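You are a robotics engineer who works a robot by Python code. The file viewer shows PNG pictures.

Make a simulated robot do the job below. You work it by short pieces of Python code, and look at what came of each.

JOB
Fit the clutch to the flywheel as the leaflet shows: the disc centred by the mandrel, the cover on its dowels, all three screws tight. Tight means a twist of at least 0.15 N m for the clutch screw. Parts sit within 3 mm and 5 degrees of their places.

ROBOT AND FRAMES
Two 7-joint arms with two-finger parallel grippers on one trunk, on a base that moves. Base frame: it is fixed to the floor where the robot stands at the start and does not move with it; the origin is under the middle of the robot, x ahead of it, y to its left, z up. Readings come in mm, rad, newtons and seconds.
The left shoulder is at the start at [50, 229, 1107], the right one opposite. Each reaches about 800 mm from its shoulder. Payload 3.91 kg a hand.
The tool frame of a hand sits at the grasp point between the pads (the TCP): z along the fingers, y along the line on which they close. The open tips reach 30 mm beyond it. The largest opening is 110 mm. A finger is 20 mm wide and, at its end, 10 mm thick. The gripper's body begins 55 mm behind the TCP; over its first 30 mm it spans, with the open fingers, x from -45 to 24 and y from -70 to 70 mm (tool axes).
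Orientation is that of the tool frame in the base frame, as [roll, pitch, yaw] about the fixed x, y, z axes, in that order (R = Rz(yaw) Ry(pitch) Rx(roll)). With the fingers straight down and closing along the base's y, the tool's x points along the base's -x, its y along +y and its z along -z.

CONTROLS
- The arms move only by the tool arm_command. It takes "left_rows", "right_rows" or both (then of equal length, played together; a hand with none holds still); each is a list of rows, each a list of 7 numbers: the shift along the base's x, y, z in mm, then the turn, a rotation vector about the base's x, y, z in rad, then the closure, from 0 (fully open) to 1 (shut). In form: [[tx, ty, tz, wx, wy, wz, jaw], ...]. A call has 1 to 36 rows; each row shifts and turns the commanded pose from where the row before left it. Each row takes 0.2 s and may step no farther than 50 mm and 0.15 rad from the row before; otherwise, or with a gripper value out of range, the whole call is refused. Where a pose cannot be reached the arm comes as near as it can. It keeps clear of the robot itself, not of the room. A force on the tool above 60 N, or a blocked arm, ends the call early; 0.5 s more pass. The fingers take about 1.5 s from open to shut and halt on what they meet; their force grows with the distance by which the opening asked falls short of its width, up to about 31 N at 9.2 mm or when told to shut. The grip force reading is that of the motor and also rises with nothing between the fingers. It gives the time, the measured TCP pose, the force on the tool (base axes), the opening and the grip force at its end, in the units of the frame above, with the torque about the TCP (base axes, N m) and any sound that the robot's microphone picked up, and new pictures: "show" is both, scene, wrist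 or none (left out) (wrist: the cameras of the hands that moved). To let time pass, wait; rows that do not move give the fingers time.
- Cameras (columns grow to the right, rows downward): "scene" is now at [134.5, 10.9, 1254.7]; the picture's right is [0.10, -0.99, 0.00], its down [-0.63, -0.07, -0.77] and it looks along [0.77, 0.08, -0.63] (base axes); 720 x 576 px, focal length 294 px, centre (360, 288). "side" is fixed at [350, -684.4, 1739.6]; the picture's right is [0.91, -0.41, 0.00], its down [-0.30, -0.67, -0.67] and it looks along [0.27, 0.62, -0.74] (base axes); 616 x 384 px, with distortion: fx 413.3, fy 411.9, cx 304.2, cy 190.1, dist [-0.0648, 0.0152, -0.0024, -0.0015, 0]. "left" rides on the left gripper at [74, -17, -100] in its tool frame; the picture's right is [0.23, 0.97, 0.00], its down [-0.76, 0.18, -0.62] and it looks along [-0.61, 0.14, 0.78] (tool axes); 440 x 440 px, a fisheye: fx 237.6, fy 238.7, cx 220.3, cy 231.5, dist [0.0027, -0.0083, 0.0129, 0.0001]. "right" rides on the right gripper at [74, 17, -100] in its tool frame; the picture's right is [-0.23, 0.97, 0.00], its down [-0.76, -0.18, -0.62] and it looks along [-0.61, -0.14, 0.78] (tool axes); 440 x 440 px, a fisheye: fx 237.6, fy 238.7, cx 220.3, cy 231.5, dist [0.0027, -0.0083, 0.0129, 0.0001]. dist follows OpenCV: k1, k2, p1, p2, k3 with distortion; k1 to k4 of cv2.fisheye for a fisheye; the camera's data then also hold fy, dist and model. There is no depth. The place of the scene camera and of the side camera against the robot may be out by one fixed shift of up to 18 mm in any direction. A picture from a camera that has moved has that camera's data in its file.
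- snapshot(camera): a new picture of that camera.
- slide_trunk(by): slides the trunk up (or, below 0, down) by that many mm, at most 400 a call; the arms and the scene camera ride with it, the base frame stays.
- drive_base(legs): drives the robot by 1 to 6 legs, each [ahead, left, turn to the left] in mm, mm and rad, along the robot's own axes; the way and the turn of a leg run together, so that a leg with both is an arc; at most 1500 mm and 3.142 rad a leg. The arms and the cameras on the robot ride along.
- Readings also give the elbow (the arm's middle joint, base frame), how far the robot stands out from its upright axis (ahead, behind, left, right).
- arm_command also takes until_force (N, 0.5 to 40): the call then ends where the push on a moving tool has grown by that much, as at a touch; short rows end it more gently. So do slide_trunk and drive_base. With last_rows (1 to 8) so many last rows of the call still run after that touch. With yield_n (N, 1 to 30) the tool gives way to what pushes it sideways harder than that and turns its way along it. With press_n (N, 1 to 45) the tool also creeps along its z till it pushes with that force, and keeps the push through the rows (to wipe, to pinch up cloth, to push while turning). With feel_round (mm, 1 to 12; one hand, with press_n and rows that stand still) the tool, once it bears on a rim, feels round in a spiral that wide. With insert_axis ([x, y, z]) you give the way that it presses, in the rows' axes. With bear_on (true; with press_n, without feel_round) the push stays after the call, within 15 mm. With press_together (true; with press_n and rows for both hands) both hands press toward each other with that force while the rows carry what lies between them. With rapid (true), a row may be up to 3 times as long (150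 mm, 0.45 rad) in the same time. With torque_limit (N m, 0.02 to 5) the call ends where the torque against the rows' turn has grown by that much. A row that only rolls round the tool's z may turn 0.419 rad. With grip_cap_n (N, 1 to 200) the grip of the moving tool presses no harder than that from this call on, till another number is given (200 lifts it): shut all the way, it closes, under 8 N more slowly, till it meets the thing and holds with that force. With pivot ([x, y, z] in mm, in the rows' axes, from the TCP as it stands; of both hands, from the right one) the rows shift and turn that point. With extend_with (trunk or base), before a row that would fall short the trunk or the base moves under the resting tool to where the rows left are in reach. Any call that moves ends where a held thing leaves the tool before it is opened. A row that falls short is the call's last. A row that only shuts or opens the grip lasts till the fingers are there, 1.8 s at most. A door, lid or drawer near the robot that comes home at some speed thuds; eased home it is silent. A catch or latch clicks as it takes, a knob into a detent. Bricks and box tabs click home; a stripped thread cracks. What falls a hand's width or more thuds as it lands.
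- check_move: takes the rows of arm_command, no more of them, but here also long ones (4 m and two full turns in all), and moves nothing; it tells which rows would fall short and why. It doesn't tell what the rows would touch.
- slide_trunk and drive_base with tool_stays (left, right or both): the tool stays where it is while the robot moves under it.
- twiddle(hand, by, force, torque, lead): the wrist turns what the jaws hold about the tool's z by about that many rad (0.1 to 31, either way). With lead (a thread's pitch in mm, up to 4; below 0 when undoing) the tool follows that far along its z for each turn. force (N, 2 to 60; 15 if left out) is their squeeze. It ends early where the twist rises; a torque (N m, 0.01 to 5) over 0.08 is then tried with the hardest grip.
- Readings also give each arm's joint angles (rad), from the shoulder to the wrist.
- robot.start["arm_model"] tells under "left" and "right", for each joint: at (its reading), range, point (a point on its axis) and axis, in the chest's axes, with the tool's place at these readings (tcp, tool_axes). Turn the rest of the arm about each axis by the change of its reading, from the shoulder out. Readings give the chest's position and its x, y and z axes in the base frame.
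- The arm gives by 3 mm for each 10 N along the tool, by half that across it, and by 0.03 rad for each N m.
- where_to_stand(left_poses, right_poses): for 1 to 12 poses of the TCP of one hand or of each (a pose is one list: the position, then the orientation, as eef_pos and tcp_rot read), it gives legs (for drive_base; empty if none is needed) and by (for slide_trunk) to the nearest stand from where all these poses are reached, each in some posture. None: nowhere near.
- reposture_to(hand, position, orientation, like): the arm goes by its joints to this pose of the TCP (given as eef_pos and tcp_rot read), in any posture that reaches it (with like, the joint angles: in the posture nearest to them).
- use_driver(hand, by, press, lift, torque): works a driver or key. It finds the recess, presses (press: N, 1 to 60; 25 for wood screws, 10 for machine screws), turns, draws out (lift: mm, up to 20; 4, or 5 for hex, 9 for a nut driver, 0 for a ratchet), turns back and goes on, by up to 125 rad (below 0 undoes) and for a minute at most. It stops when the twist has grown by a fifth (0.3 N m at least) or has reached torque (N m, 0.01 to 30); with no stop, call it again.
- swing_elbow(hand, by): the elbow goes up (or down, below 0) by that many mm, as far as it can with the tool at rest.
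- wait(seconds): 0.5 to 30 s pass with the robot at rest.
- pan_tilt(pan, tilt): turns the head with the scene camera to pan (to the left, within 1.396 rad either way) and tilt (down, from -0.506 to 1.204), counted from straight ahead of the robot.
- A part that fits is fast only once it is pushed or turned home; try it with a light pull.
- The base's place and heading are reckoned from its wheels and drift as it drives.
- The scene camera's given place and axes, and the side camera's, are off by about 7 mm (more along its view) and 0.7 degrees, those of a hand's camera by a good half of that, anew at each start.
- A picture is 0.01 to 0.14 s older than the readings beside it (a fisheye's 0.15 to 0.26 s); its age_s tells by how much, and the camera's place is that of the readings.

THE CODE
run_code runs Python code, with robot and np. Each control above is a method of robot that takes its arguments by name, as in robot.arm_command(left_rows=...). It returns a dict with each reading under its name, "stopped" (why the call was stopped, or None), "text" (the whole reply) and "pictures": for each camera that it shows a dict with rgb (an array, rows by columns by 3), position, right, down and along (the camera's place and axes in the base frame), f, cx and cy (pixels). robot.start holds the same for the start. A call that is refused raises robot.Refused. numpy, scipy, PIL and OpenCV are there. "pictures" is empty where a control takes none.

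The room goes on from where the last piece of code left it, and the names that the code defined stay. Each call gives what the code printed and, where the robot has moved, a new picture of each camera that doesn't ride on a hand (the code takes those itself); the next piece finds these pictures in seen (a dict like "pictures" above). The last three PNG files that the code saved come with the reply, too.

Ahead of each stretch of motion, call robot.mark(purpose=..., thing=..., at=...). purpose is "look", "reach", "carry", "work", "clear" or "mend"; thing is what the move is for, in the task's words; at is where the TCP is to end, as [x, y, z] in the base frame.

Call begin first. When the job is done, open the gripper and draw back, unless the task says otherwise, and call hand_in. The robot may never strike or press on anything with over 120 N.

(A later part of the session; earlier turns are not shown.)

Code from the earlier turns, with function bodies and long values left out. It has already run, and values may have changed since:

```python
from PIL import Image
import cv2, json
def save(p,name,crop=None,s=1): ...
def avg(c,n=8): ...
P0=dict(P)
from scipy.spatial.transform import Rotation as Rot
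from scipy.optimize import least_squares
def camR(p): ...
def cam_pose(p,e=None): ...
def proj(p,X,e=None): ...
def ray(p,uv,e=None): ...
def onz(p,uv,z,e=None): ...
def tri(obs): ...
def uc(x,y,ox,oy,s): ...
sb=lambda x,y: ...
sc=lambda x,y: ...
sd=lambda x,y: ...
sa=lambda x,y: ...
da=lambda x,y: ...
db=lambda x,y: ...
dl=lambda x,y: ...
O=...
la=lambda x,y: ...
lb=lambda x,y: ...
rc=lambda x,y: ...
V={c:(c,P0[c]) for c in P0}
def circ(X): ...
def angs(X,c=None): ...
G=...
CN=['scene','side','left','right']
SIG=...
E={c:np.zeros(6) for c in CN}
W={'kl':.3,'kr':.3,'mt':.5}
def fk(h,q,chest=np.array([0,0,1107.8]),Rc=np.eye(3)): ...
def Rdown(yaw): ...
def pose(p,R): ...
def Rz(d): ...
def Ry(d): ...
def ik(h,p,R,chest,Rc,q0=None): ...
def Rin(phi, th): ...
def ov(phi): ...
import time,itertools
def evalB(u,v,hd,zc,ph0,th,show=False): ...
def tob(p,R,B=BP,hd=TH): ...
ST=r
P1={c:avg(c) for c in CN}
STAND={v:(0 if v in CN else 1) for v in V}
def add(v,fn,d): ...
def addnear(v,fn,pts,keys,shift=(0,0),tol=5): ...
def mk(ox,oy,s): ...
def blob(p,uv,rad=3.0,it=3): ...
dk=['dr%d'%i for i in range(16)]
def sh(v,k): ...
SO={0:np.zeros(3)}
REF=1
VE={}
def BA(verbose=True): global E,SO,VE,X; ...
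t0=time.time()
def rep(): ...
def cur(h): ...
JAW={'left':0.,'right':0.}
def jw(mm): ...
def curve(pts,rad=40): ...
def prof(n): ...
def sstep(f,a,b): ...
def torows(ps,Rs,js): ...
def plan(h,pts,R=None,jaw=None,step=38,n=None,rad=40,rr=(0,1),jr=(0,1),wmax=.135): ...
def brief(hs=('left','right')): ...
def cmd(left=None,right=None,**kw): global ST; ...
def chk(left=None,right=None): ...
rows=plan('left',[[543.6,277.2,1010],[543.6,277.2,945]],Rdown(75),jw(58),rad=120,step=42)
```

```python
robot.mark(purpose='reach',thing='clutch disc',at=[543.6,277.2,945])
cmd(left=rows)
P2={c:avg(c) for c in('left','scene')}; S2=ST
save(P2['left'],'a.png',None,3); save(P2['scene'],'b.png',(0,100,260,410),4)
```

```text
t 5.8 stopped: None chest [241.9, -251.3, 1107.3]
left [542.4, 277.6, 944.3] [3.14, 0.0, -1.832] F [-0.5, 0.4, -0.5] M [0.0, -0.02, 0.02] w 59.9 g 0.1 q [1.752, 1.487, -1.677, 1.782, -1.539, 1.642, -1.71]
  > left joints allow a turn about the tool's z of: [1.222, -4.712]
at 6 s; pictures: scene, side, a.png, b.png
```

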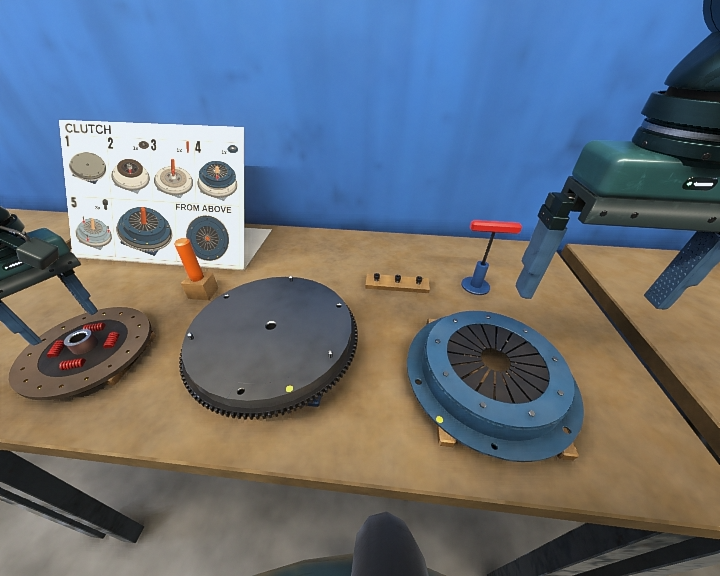

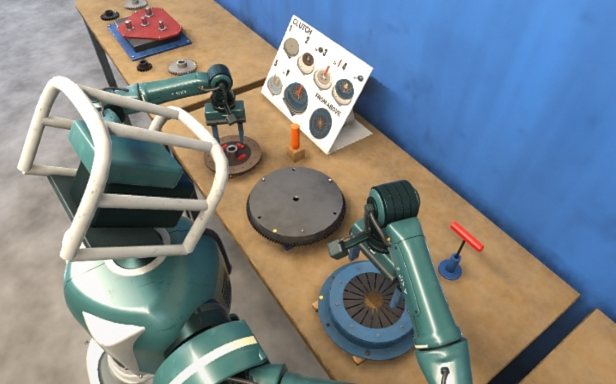

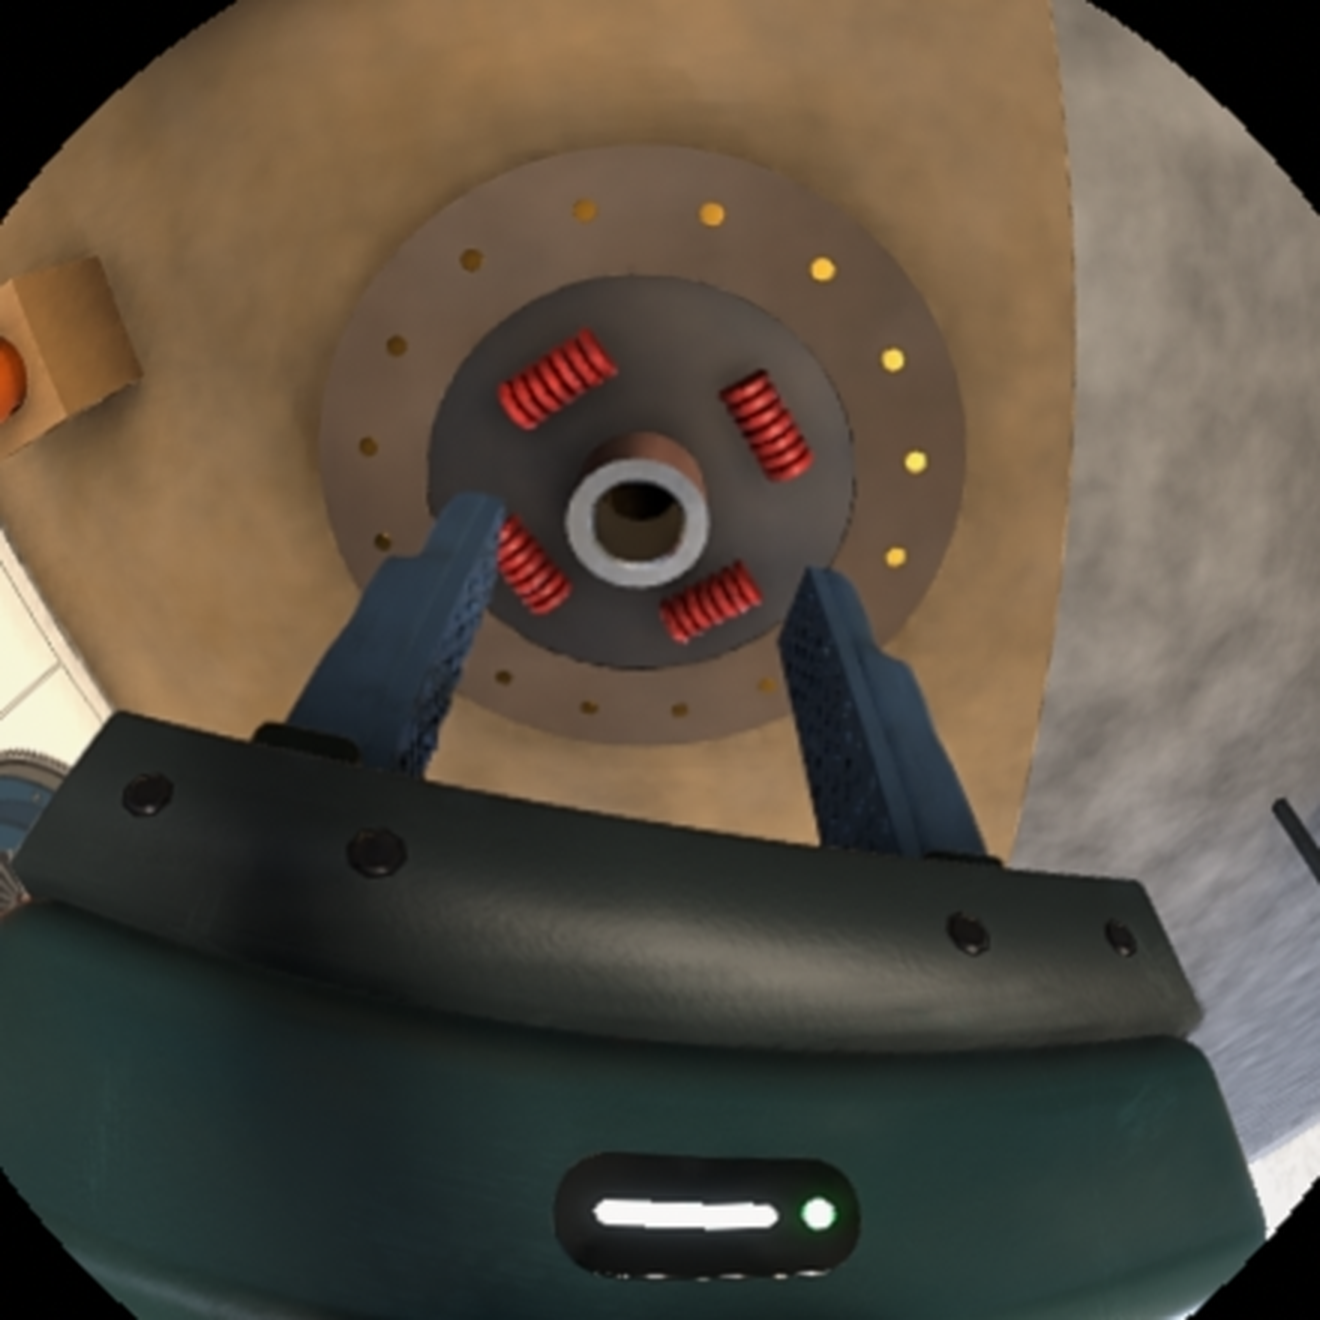

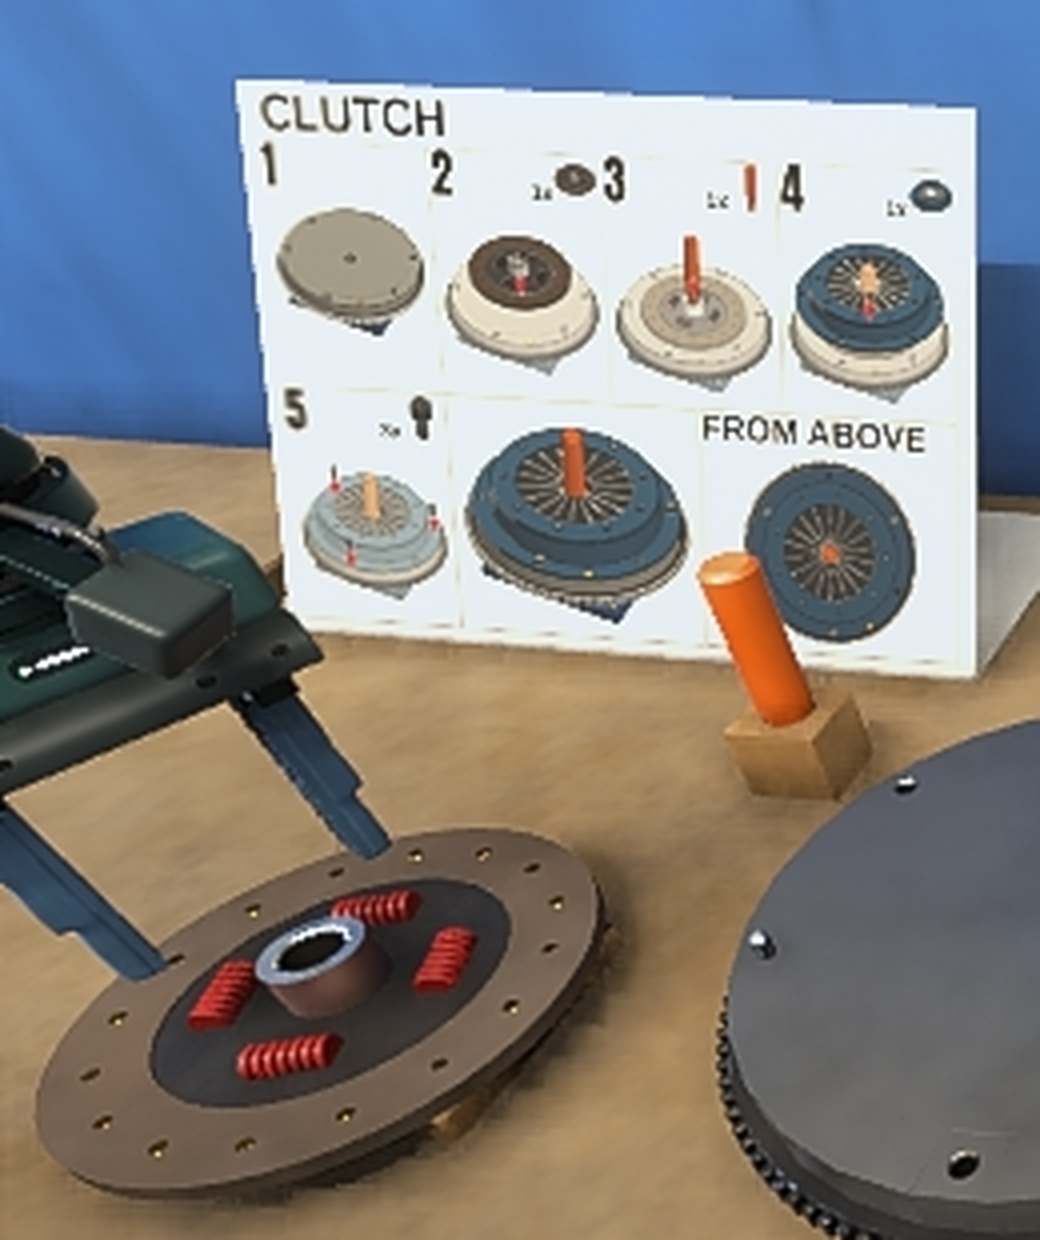

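```python
V['left2']=('left',P2['left'])
add('left2',mk(0,0,3),{'hub':(638,524)})
addnear('left2',lambda x,y:blob(P2['left'],(x/3,y/3),6),[(584,210),(712,214),(822,269),(893,359),(915,461),(896,556),(679,710),(589,707),(503,677),(382,541),(368,446),(396,346),(471,260)],dk,sh('left2','hub'),9)
BA(['fc','hub','mt']);rep()
def over(p,c,sets,name,crop,s,e=None):
    im=np.array(Image.fromarray(p['rgb']).crop(crop).resize((int((crop[2]-crop[0])*s),int((crop[3]-crop[1])*s)),Image.BICUBIC))
    cols=[(0,255,0),(255,0,255),(255,255,0),(0,255,255),(255,0,0)]
    for i,Y in enumerate(sets):
        for u in (proj(p,Y,E[c] if e is None else e)-crop[:2])*s: cv2.circle(im,(int(u[0]),int(u[1])),2,cols[i%5],-1)
    Image.fromarray(im).save(name)
def ring(c,r,n=36,R=np.eye(3)): a=np.linspace(0,2*np.pi,n,endpoint=False); return np.array(c)+(r*np.c_[np.cos(a),np.sin(a),0*a])@R.T
def fing(h,S=None):
    S=S or ST; p=np.array(S[h+'_eef_pos']);R=Rot.from_euler('xyz',S[h+'_tcp_rot']).as_matrix(); w=S[h+'_width']/2
    return np.array([[x,y,z] for y in(-w,w) for x,z in[(10,30),(0,30),(-10,30),(10,20),(-10,20),(10,10),(-10,10),(10,0),(-10,0)]])@R.T+p
over(P2['left'],'left',[fing('left'),ring(X['hub'],17.5)],'a.png',(120,130,320,280),6)
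over(P2['scene'],'scene',[fing('left'),ring(X['hub'],17.5)],'b.png',(0,270,120,370),10)
over(P1['right'],'right',[fing('right')],'c.png',(90,150,370,290),5)
```

```text
scene [ 3.31 10.26  5.78] [ -6.61   7.94 -11.6 ] +- [1.04 1.56 1.42 1.45 2.19 1.87]
side [3.   0.8  8.84] [ 4.35  3.8  -3.08] +- [2.63 2.63 2.77 2.25 2.41 2.48]
left [2.72 1.97 6.19] [-1.45  2.3  -5.76] +- [0.82 1.25 1.58 1.68 1.89 2.12]
right [ 0.22 -1.13 -7.25] [-0.49  0.15  6.55] +- [1.38 1.48 1.8  2.13 2.36 2.22]
cost 102.1000052883103 376 {0: array([-5.69,  4.98, -0.09])}
fc [635.42  -7.94 908.49] [1.01 0.92 2.03] {'scene': 0.2, 'side': 0.3, 'left': 0.2, 'scene1': 0.2, 'left1': 0.3}
hub [544.07 278.52 886.21] [0.9  0.95 2.04] {'scene': 0.1, 'side': 0.3, 'left': 0.2, 'scene1': 0.2, 'left1': 0.4, 'left2': 0.1}
mt [728.09 209.64 964.28] [2.69 3.13 2.87] {'side': 0.4, 'right': 0.4, 'scene1': 0.3}
disc (array([544.22, 278.64]), np.float64(74.5616695524539), np.float64(0.1499581075743341)) 866.9172969154774 cover (array([ 680.51, -343.1 ]), np.float64(84.4614031996921), np.float64(0.12158295767063919)) 897.023350577937
fy 118.16 [-139.85]; h1 112.08 [-169.79]; h2 112.63 [-49.68]; h3 112.02 [70.06]; d1 112.41 [120.08]; d2 112.3 [-104.84]; d3 112.53 [10.34]; cy 118.51 [145.08]; ca 112.95 [115.22]; cb 112.72 [-179.97]; cc 112.57 [-125.03];
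at 6 s; pictures: a.png, b.png, c.png
```

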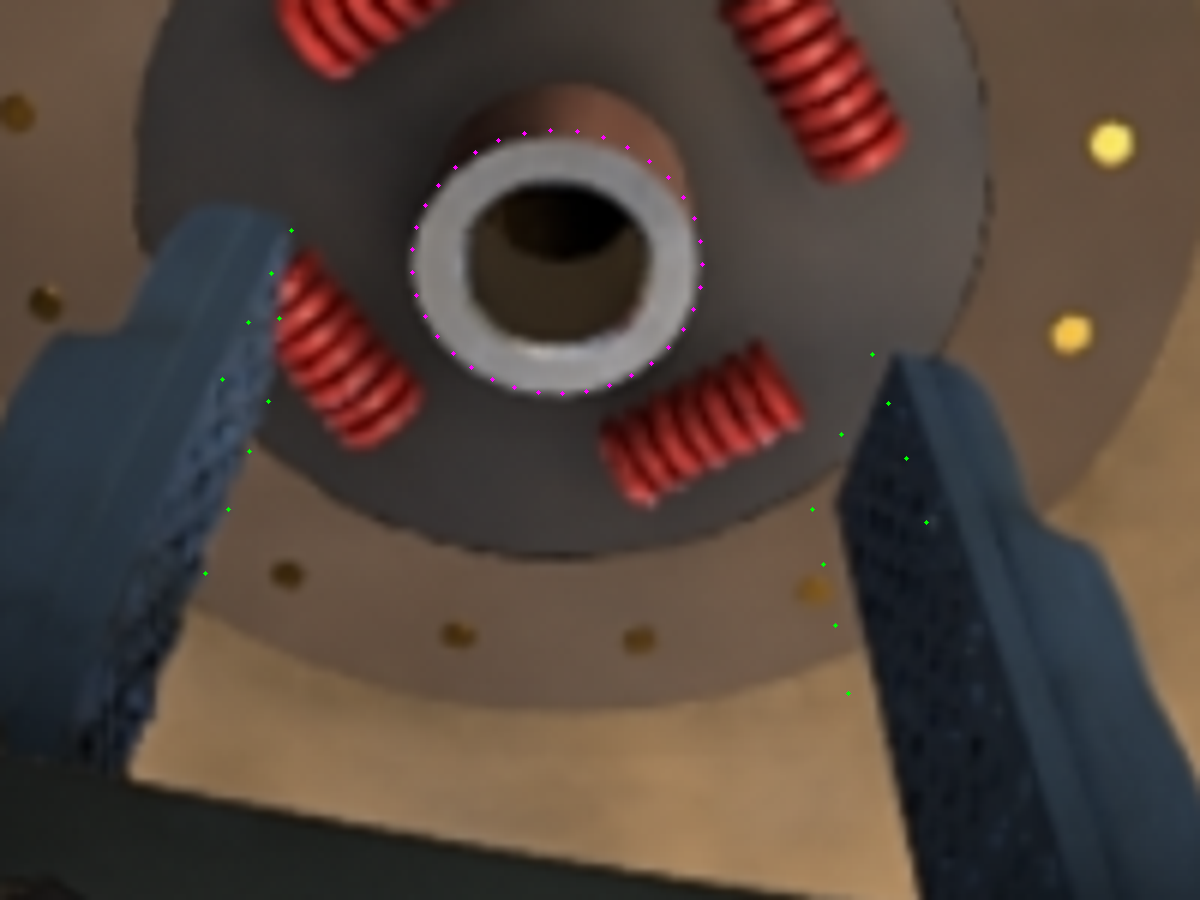

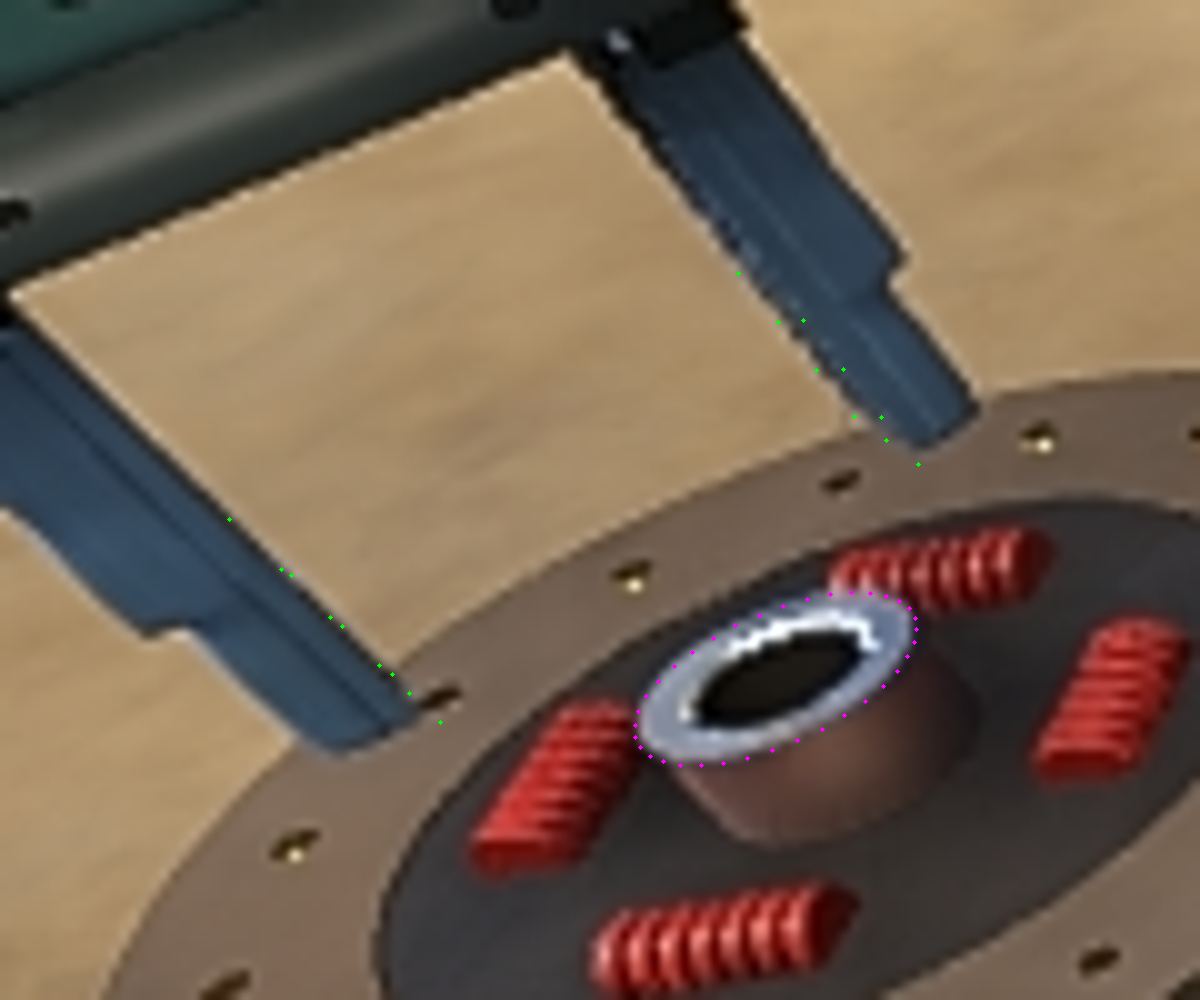

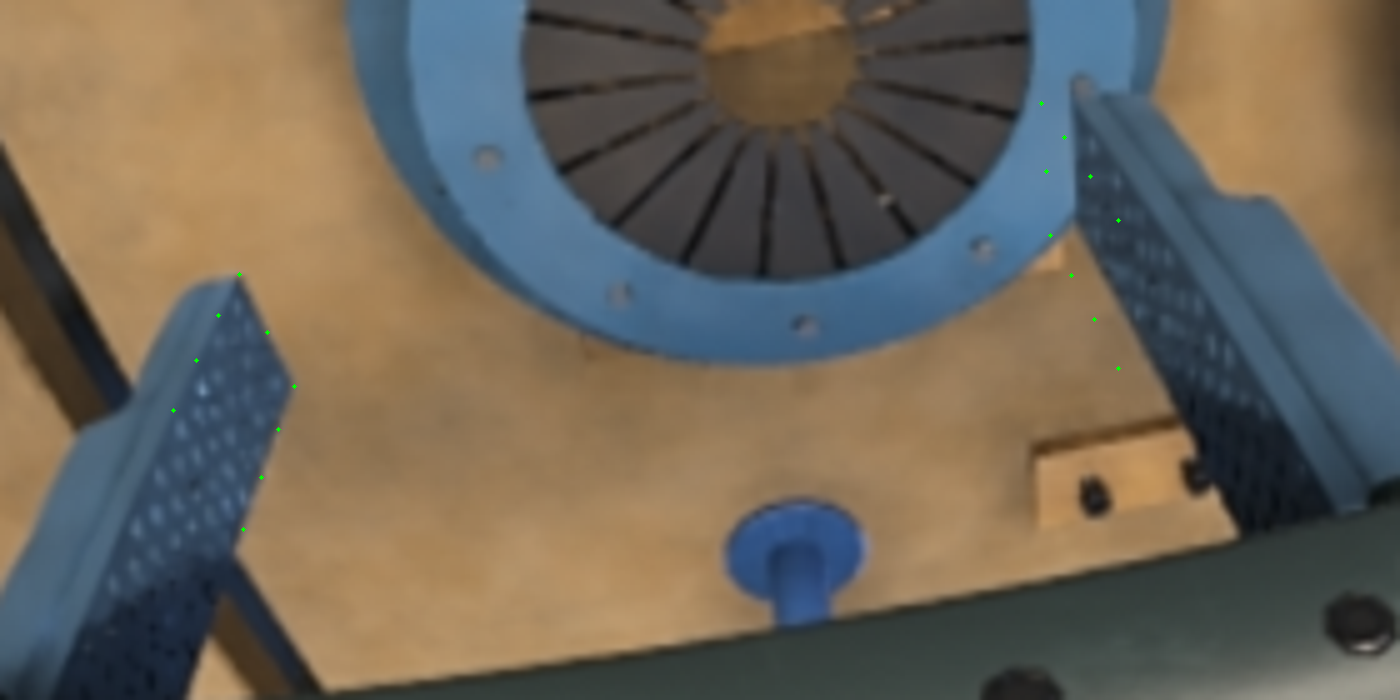

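```python
FP=[]  # (view, state, side, x, uv)
def addf(v,S,h,fn,d):
    p=np.array(S[h+'_eef_pos']);R=Rot.from_euler('xyz',S[h+'_tcp_rot']).as_matrix()
    for (sg,x),q in d.items(): FP.append((v,p,R,S[h+'_width']/2,sg,x,np.array(fn(*q))))
addf('left2',S2,'left',mk(120,130,6),{(1,10):(893,354),(1,-10):(838,503),(-1,10):(292,226)})
addf('left',robot.start,'left',la,{(-1,10):(888,67),(-1,-10):(885,265)})
addf('left',robot.start,'left',lb,{(1,10):(925,303),(1,-10):(832,490)})
addf('right',robot.start,'right',mk(90,150,5),{(-1,10):(240,275),(-1,-10):(294,385),(1,10):(1072,90),(1,-10):(1077,228)})
import inspect
def BA(verbose=True):
    global X,E,SO,VE
    keys=[k for k in O if len(O[k])>=2]
    X0=np.array([X[k] if k in X else tri([(V[v][1],uv,E[V[v][0]]) for v,uv in O[k].items()])[0] for k in keys])
    idx={k:i for i,k in enumerate(keys)}
    vs=[v for v in V if any(v in O[k] for k in keys)]
    dat={v:([idx[k] for k in keys if v in O[k]],np.array([O[k][v] for k in keys if v in O[k]]),np.array([W.get(k,1) for k in keys if v in O[k]])[:,None]) for v in vs}
    sts=sorted(set(STAND.get(v,REF) for v in vs)-{REF}); ns=len(sts); ss=np.array([6,6,.6]); sv=np.array([.3,.3,.3,.001,.001,.001])
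    n0=24+3*ns+6*len(vs)+2; gi=[[idx[k] for k in ks if k in idx] for ks in G.values()]
    def un(x):
        e={c:x[6*i:6*i+6]*np.array(SIG[c]) for i,c in enumerate(CN)}
        so={s:x[24+3*i:27+3*i]*ss for i,s in enumerate(sts)}
        ve={v:x[24+3*ns+6*i:30+3*ns+6*i]*sv for i,v in enumerate(vs)}
        return e,so,ve,x[n0:].reshape(-1,3)
    def pv(v,Y,e,so,ve):
        s=STAND.get(v,REF)
        if s!=REF: Y=Y@Rz(so[s][2]).T+np.r_[so[s][:2],0]
        return proj(V[v][1],Y,e[V[v][0]]+ve[v])
    def f(x):
        e,so,ve,Xs=un(x); r=[x[:n0]]
        for v,(ii,uv,w) in dat.items():
            d=((pv(v,Xs[ii],e,so,ve)-uv)/0.25*w).ravel(); r.append(d/(1+(d/3)**2)**.25)
        for ii in gi:
            if ii: z=Xs[ii,2]; r.append((z-z.mean())/0.25)
        for v,p,R,w,sg,xx,uv in FP: r.append((proj(V[v][1],p+R@[xx,sg*(w+1+x[n0-2]),30+.5*x[n0-1]],e[V[v][0]])[0]-uv)/.7)
        return np.concatenate(r)
    s=least_squares(f,np.r_[np.concatenate([E[c]/np.array(SIG[c]) for c in CN]),np.zeros(n0-24),X0.ravel()],max_nfev=12)
    E,SO,VE,Xs=un(s.x); X=dict(zip(keys,Xs))
    sdv=np.sqrt(np.diag(np.linalg.inv(s.jac.T@s.jac)))
    for i,c in enumerate(CN): print(c,E[c][:3],E[c][3:]*1000,'+-',sdv[6*i:6*i+6]*np.array(SIG[c])*[1,1,1,1e3,1e3,1e3])
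    print('cost',s.cost,len(s.fun)-len(s.x),SO,'pad',1+s.x[n0-2],30+.5*s.x[n0-1],'fing res',np.abs(s.fun[-2*len(FP):]).max()*.7)
    for k in keys:
        if verbose is True or (verbose and k in verbose): print(k,X[k],sdv[n0+3*idx[k]:n0+3+3*idx[k]],{v:round(float(np.linalg.norm(pv(v,X[k],E,SO,VE)[0]-uv)),1) for v,uv in O[k].items()})
for c in('left','right'): SIG[c][2]=6
BA(['fc','hub','mt']);rep()
```

```text
scene [3.31 8.9  3.9 ] [-6.77  8.7  -9.82] +- [0.62 0.88 0.9  1.43 1.38 1.14]
side [2.8  0.58 5.2 ] [ 5.16  4.17 -1.54] +- [2.03 2.3  1.51 2.17 1.94 1.84]
left [2.59 4.28 4.97] [-0.04  2.23 -3.99] +- [0.27 0.44 1.05 1.51 1.3  1.14]
right [-1.16 -1.53 -9.1 ] [-2.87  0.55  9.15] +- [0.41 0.52 1.17 1.95 1.8  1.28]
cost 160.50900026593243 398 {0: array([-5.28,  4.15, -0.1 ])} pad 2.4876698341402195 30.07572692539694 fing res 3.3586030820205224
fc [635.72  -7.66 909.76] [0.59 0.47 1.31] {'scene': 0.2, 'side': 0.3, 'left': 0.2, 'scene1': 0.2, 'left1': 0.3}
hub [544.44 279.54 887.91] [0.41 0.68 1.31] {'scene': 0.1, 'side': 0.3, 'left': 0.1, 'scene1': 0.2, 'left1': 0.4, 'left2': 0.1}
mt [728.73 210.05 966.24] [2.47 2.96 2.38] {'side': 0.4, 'right': 0.2, 'scene1': 0.3}
disc (array([544.55, 279.61]), np.float64(74.72477879478242), np.float64(0.15015078011806007)) 868.5953404918387 cover (array([ 680.39, -343.83]), np.float64(84.69019271097126), np.float64(0.11335394167015905)) 898.0039139670275
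fy 118.51 [-139.93]; h1 112.37 [-169.88]; h2 112.9 [-49.8]; h3 112.31 [69.97]; d1 112.73 [119.98]; d2 112.67 [-104.94]; d3 112.78 [10.25]; cy 118.81 [144.99]; ca 113.25 [115.11]; cb 113.03 [179.94]; cc 112.86 [-125.17];
at 6 s; pictures: none, as the robot has not moved
```

```python
for v,p,R,w,sg,xx,uv in FP:
    t,d=ray(V[v][1],uv,E[V[v][0]]); tt=R.T@(t-p); dd=R.T@d[0]
    print(v,sg,xx,w,(tt+dd*(30-tt[2])/dd[2]), 'cam in tool',R.T@(V[v][1]['position']-p))
for i in range(4):
    r=robot.snapshot(camera='left'); print(r['pictures']['left']['position'],r['pictures']['left']['along'],r.get('left_eef_pos'))
print(r['text'])
```

```text
left2 1 10 29.95 [ 8.59 32.99 30.  ] cam in tool [  75.07  -16.8  -101.93]
left2 1 -10 29.95 [-10.76  33.36  30.  ] cam in tool [  75.07  -16.8  -101.93]
left2 -1 10 29.95 [  8.57 -30.16  30.  ] cam in tool [  75.07  -16.8  -101.93]
left -1 10 55.0 [ 11.34 -59.15  30.  ] cam in tool [  77.13  -19.12 -100.91]
left -1 -10 55.0 [ -8.53 -58.76  30.  ] cam in tool [  77.13  -19.12 -100.91]
left 1 10 55.0 [11.09 56.48 30.  ] cam in tool [  77.13  -19.12 -100.91]
left 1 -10 55.0 [-8.5  56.33 30.  ] cam in tool [  77.13  -19.12 -100.91]
right -1 10 54.9 [  9.64 -57.18  30.  ] cam in tool [ 71.89  17.28 -99.64]
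right -1 -10 54.9 [-10.27 -57.35  30.  ] cam in tool [ 71.89  17.28 -99.64]
right 1 10 54.9 [10.39 57.54 30.  ] cam in tool [ 71.89  17.28 -99.64]
right 1 -10 54.9 [-10.54  57.22  30.  ] cam in tool [ 71.89  17.28 -99.64]
[ 539.4  200.7 1046.2] [ 0.02  0.62 -0.78] None
[ 539.4  200.7 1046.2] [ 0.02  0.62 -0.78] None
[ 539.4  200.7 1046.2] [ 0.02  0.62 -0.78] None
[ 539.4  200.7 1046.2] [ 0.02  0.62 -0.78] None
taken
at 6 s; pictures: none, as the robot has not moved
```

```python
S1={'left_eef_pos':[591.4,-24.6,1125.2],'left_tcp_rot':[3.141,0,-2.968],'right_eef_pos':[638.1,-377.0,1087.9],'right_tcp_rot':[-3.142,0,-2.969],'left_width':110,'right_width':109.8}
def tp(S,h): return np.array(S[h+'_eef_pos'],float),Rot.from_euler('xyz',S[h+'_tcp_rot']).as_matrix()
def mount(h):
    s=1 if h=='left' else -1
    a=np.array([-.6069,s*.1421,.782]); a/=np.linalg.norm(a); r=np.array([a[1],-a[0],0]); r/=np.linalg.norm(r)
    return np.array([74,-s*17.3,-100.]),np.array([r,np.cross(a,r),a]).T
for nm,S,h,p in(('l0',robot.start,'left',P0['left']),('r0',robot.start,'right',P0['right']),('l1',S1,'left',P1['left']),('r1',S1,'right',P1['right']),('l2',S2,'left',P2['left']),('r2',S2,'right',robot.snapshot(camera='right')['pictures']['right'])):
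    t,R=tp(S,h); mt,mR=mount(h)
    print(nm,R.T@(p['position']-t)-mt,1000*Rot.from_matrix(camR(p)@(R@mR).T).as_rotvec(),t,p['position'])
print(P1['scene']['position'],P2['scene']['position'])
def fuse(p,S,h):
    t,R=tp(S,h); mt,mR=mount(h); R2=camR(p)@mR.T
    Rf=Rot.from_matrix([R,R2]).mean().as_matrix(); t2=p['position']-Rf@mt; tf=.65*t+.35*t2
    q=dict(p); q['position']=tf+Rf@mt; C=Rf@mR; q['right'],q['down'],q['along']=C.T; q['tcp']=tf; q['R']=Rf; q['w']=S[h+'_width']; return q
for v,S in(('left',robot.start),('right',robot.start),('left1',S1),('right1',S1),('left2',S2)):
    c,p=V[v]; V[v]=(c,fuse(p,S,c))
FP=[(v,V[v][1]['tcp'],V[v][1]['R'],w,sg,xx,uv) for v,p,R,w,sg,xx,uv in FP]
def look(h,n=6): return fuse(avg(h,n),ST,h)
def BA(verbose=True):
    global X,E,SO,VE
    keys=[k for k in O if len(O[k])>=2]
    X0=np.array([X[k] if k in X else tri([(V[v][1],uv,E[V[v][0]]) for v,uv in O[k].items()])[0] for k in keys])
    idx={k:i for i,k in enumerate(keys)}
    vs=[v for v in V if any(v in O[k] for k in keys)]
    dat={v:([idx[k] for k in keys if v in O[k]],np.array([O[k][v] for k in keys if v in O[k]]),np.array([W.get(k,1) for k in keys if v in O[k]])[:,None]) for v in vs}
    sts=sorted(set(STAND.get(v,REF) for v in vs)-{REF}); ns=len(sts); ss=np.array([6,6,.6]); sv=np.array([.7,.7,.7,.001,.001,.001])
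    n0=24+3*ns+6*len(vs)+2; gi=[[idx[k] for k in ks if k in idx] for ks in G.values()]
    def un(x):
        e={c:x[6*i:6*i+6]*np.array(SIG[c]) for i,c in enumerate(CN)}
        so={s:x[24+3*i:27+3*i]*ss for i,s in enumerate(sts)}
        ve={v:x[24+3*ns+6*i:30+3*ns+6*i]*sv for i,v in enumerate(vs)}
        return e,so,ve,x[n0:].reshape(-1,3)
    def pv(v,Y,e,so,ve):
        s=STAND.get(v,REF)
        if s!=REF: Y=Y@Rz(so[s][2]).T+np.r_[so[s][:2],0]
        return proj(V[v][1],Y,e[V[v][0]]+ve[v])
    def f(x):
        e,so,ve,Xs=un(x); r=[x[:n0]]
        for v,(ii,uv,w) in dat.items():
            d=((pv(v,Xs[ii],e,so,ve)-uv)/0.25*w).ravel(); r.append(d/(1+(d/3)**2)**.25)
        for ii in gi:
            if ii: z=Xs[ii,2]; r.append((z-z.mean())/0.25)
        for v,p,R,w,sg,xx,uv in FP: r.append((proj(V[v][1],p+R@[xx,sg*(w+1+x[n0-2]),30+.5*x[n0-1]],e[V[v][0]])[0]-uv)/.7)
        return np.concatenate(r)
    s=least_squares(f,np.r_[np.concatenate([E[c]/np.array(SIG[c]) for c in CN]),np.zeros(n0-24),X0.ravel()],max_nfev=12)
    E,SO,VE,Xs=un(s.x); X=dict(zip(keys,Xs))
    sdv=np.sqrt(np.diag(np.linalg.inv(s.jac.T@s.jac)))
    for i,c in enumerate(CN): print(c,E[c][:3],E[c][3:]*1000,'+-',sdv[6*i:6*i+6]*np.array(SIG[c])*[1,1,1,1e3,1e3,1e3])
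    print('cost',s.cost,len(s.fun)-len(s.x),SO,'pad',1+s.x[n0-2],30+.5*s.x[n0-1],'fing res',np.abs(s.fun[-2*len(FP):]).max()*.7)
    for k in keys:
        if verbose is True or (verbose and k in verbose): print(k,X[k],sdv[n0+3*idx[k]:n0+3+3*idx[k]],{v:round(float(np.linalg.norm(pv(v,X[k],E,SO,VE)[0]-uv)),1) for v,uv in O[k].items()})
BA(['fc','hub','mt']);rep()
```

```text
l0 [ 3.13 -1.82 -0.91] [-1.43 -0.89 -1.05] [ 384.9  162.8 1126.2] [ 307.7  143.4 1227. ]
r0 [-2.11 -0.02  0.36] [0.77 0.44 0.4 ] [ 368.7 -192.  1088.6] [ 296.9 -174.7 1188.3]
l1 [ 0.68 -1.52 -2.21] [-0.79 -2.45 -0.22] [ 591.4  -24.6 1125.2] [ 521.1  -56.1 1227.4]
r1 [-1.15  0.41  0.21] [-0.6   1.11  1.76] [ 638.1 -377.  1087.9] [ 563.3 -372.1 1187.7]
l2 [ 1.07  0.5  -1.93] [-2.19  0.5  -0.64] [542.4 277.6 944.3] [ 539.4  200.7 1046.2]
r2 [-1.15  0.41  0.21] [-0.48  1.1   1.75] [ 638.6 -377.5 1087.7] [ 563.8 -372.6 1187.5]
[ 372.  -216.9 1254.7] [ 372.6 -217.5 1254.3]
scene [ 3.5  10.48  6.47] [ -6.36   8.39 -11.16] +- [0.88 1.08 1.12 1.5  1.56 1.32]
side [3.62 1.13 6.03] [ 4.3   4.37 -2.81] +- [2.21 2.46 2.02 2.23 2.04 1.94]
left [2.32 2.48 6.16] [-1.44  1.06 -5.46] +- [0.28 0.46 1.18 1.7  1.46 1.33]
right [-0.62 -0.45 -4.91] [-1.09  0.75  7.14] +- [0.42 0.53 1.22 2.21 1.95 1.46]
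cost 103.14248524110214 398 {0: array([-4.36,  4.13, -0.1 ])} pad 1.242163963241405 30.00939189997566 fing res 1.2579056408298754
fc [636.96  -7.31 906.52] [0.73 0.61 1.46] {'scene': 0.2, 'side': 0.3, 'left': 0.2, 'scene1': 0.2, 'left1': 0.3}
hub [545.33 280.23 884.26] [0.66 0.94 1.51] {'scene': 0.1, 'side': 0.3, 'left': 0.2, 'scene1': 0.2, 'left1': 0.4, 'left2': 0.1}
mt [730.29 211.4  962.48] [2.55 3.05 2.49] {'side': 0.4, 'right': 0.3, 'scene1': 0.3}
disc (array([545.51, 280.41]), np.float64(74.85745139010298), np.float64(0.15287274972003034)) 864.8491284376406 cover (array([ 682.14, -344.02]), np.float64(84.85382677992095), np.float64(0.12043601028989605)) 894.8961212400901
fy 118.66 [-139.89]; h1 112.57 [-169.82]; h2 113.14 [-49.7]; h3 112.46 [70.02]; d1 112.91 [120.06]; d2 112.78 [-104.88]; d3 113.09 [10.31]; cy 119.06 [145.04]; ca 113.47 [115.18]; cb 113.24 [180.]; cc 113.08 [-125.06];
at 6 s; pictures: none, as the robot has not moved
```

```python
def truetcp(v):
    c,p=V[v]; return p['tcp']+camR(p)@VE[v][:3]
print(truetcp('left2'),V['left2'][1]['tcp'])
d=np.r_[X['hub'][:2],899]-truetcp('left2'); print(d)
tg=cur('left')[0]+d
robot.mark(purpose='reach',thing='clutch disc',at=list(map(float,tg)))
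rows=plan('left',[tg],jaw=jw(50),step=16)
cmd(left=rows+[[0,0,0,0,0,0,1]])
P3=look('left'); S3=ST
over(P3,'left',[fing('left'),ring(X['hub'],17)],'a.png',(70,50,370,330),4)
```

```text
[542.18 277.43 944.14] [542.13 277.25 944.95]
[  3.15   2.8  -45.14]
t 7.6 stopped: None chest [241.7, -251.2, 1107.3]
left [547.3, 278.6, 900.4] [3.14, 0.002, -1.83] F [-2.2, 2.0, 1.4] M [-0.07, 0.21, 0.0] w 32.7 g 30.8 q [1.66, 1.475, -1.719, 1.766, -1.576, 1.511, -1.712]
  > left joints allow a turn about the tool's z of: [1.222, -4.712]
at 8 s; pictures: scene, side, a.png
```

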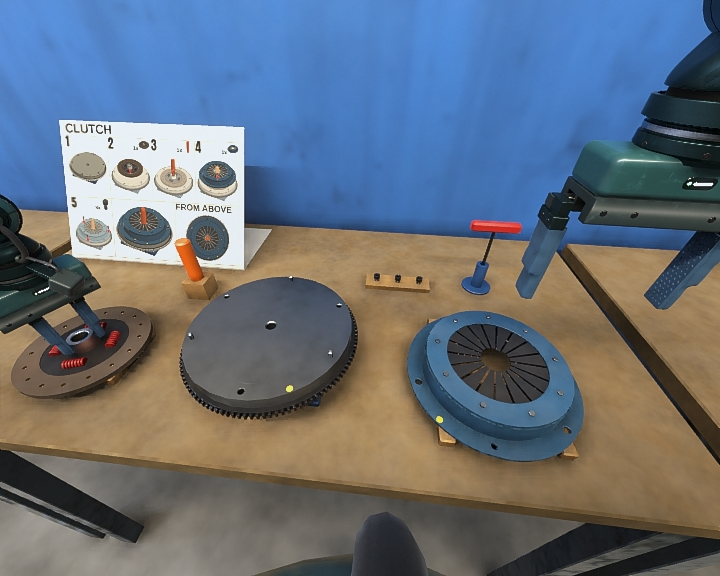

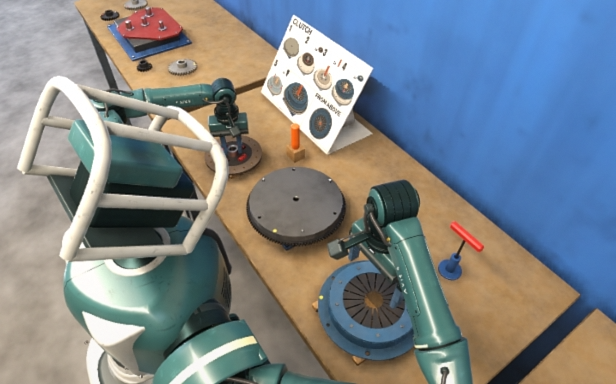

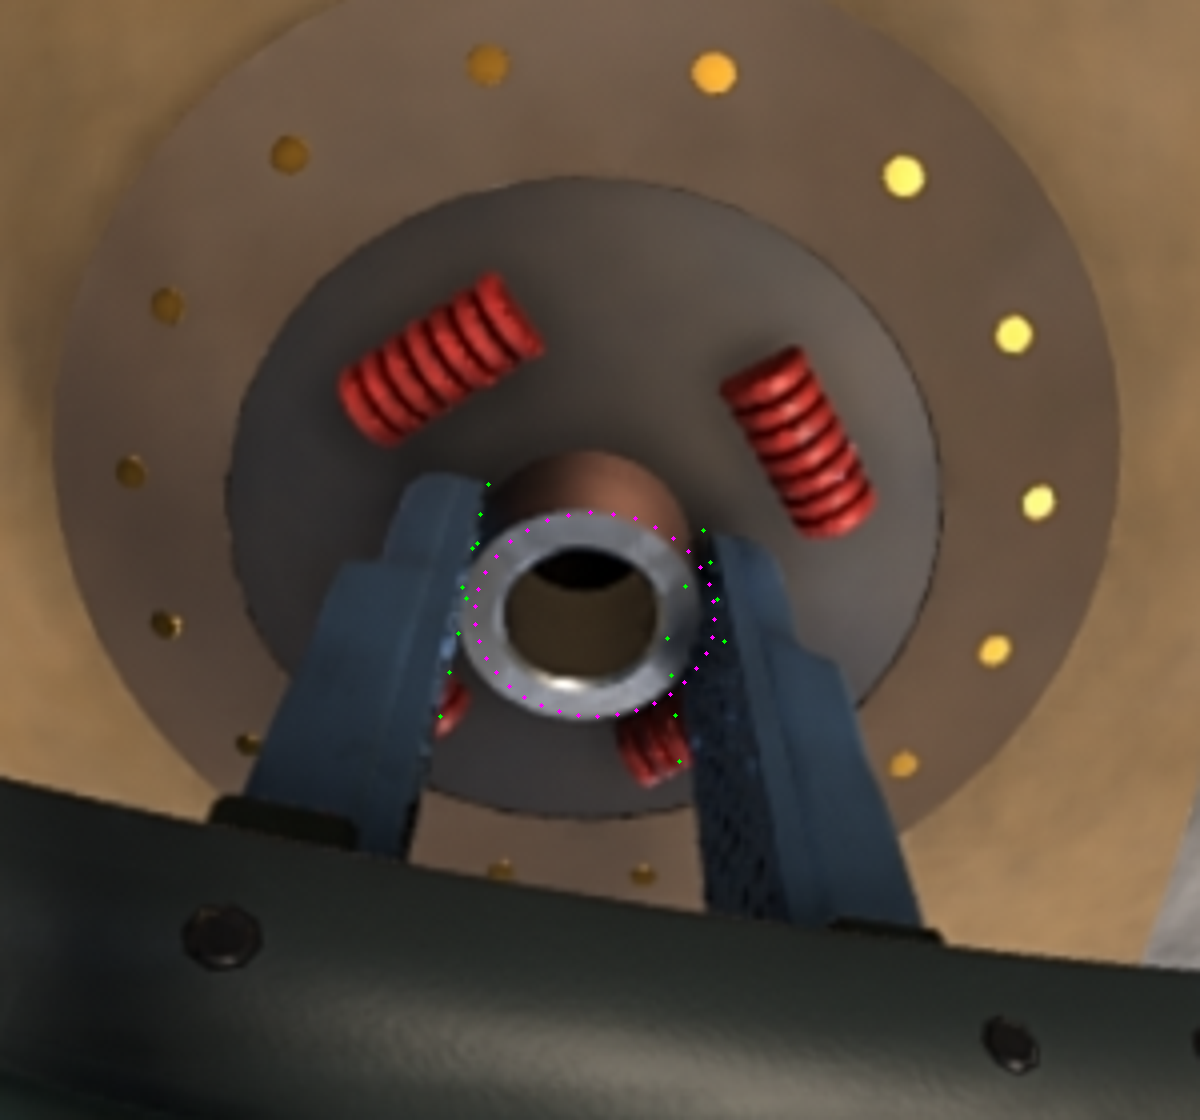

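```python
p,_=cur('left'); fc=X['fc']
tg=[fc[0],fc[1],962]
robot.mark(purpose='carry',thing='clutch disc',at=list(map(float,tg)))
rows=plan('left',[[p[0],p[1],990],[fc[0],fc[1],990],tg],Rdown(55),step=30,rad=50,rr=(.15,.9))
print(len(rows)); t=chk(left=rows)
if 'every row' in t:
    cmd(left=rows)
    P4=look('left'); S4=ST; Q4=avg('scene',3); D4=avg('side',3)
    over(P4,'left',[ring(fc,125),[X[k] for k in('h1','h2','h3','fy','d1','d2','d3')]],'a.png',(0,0,440,330),3)
    over(Q4,'scene',[ring(fc,125),[X[k] for k in('h1','h2','h3','fy','d1','d2','d3')],ring([fc[0],fc[1],927],90)],'b.png',(170,250,370,430),6)
```

```text
16
check: every row is in reach
t 11.5 stopped: None chest [243.6, -252.1, 1107.7]
left [637.5, -5.3, 961.7] [3.141, 0.001, -2.18] F [-0.4, -0.3, -7.0] M [-0.02, 0.0, 0.01] w 32.7 g 31.1 q [1.787, 0.78, -1.695, 1.897, -1.415, 1.552, -1.248]
  > left joints allow a turn about the tool's z of: [1.745, -4.538]
at 12 s; pictures: scene, side, a.png, b.png
```

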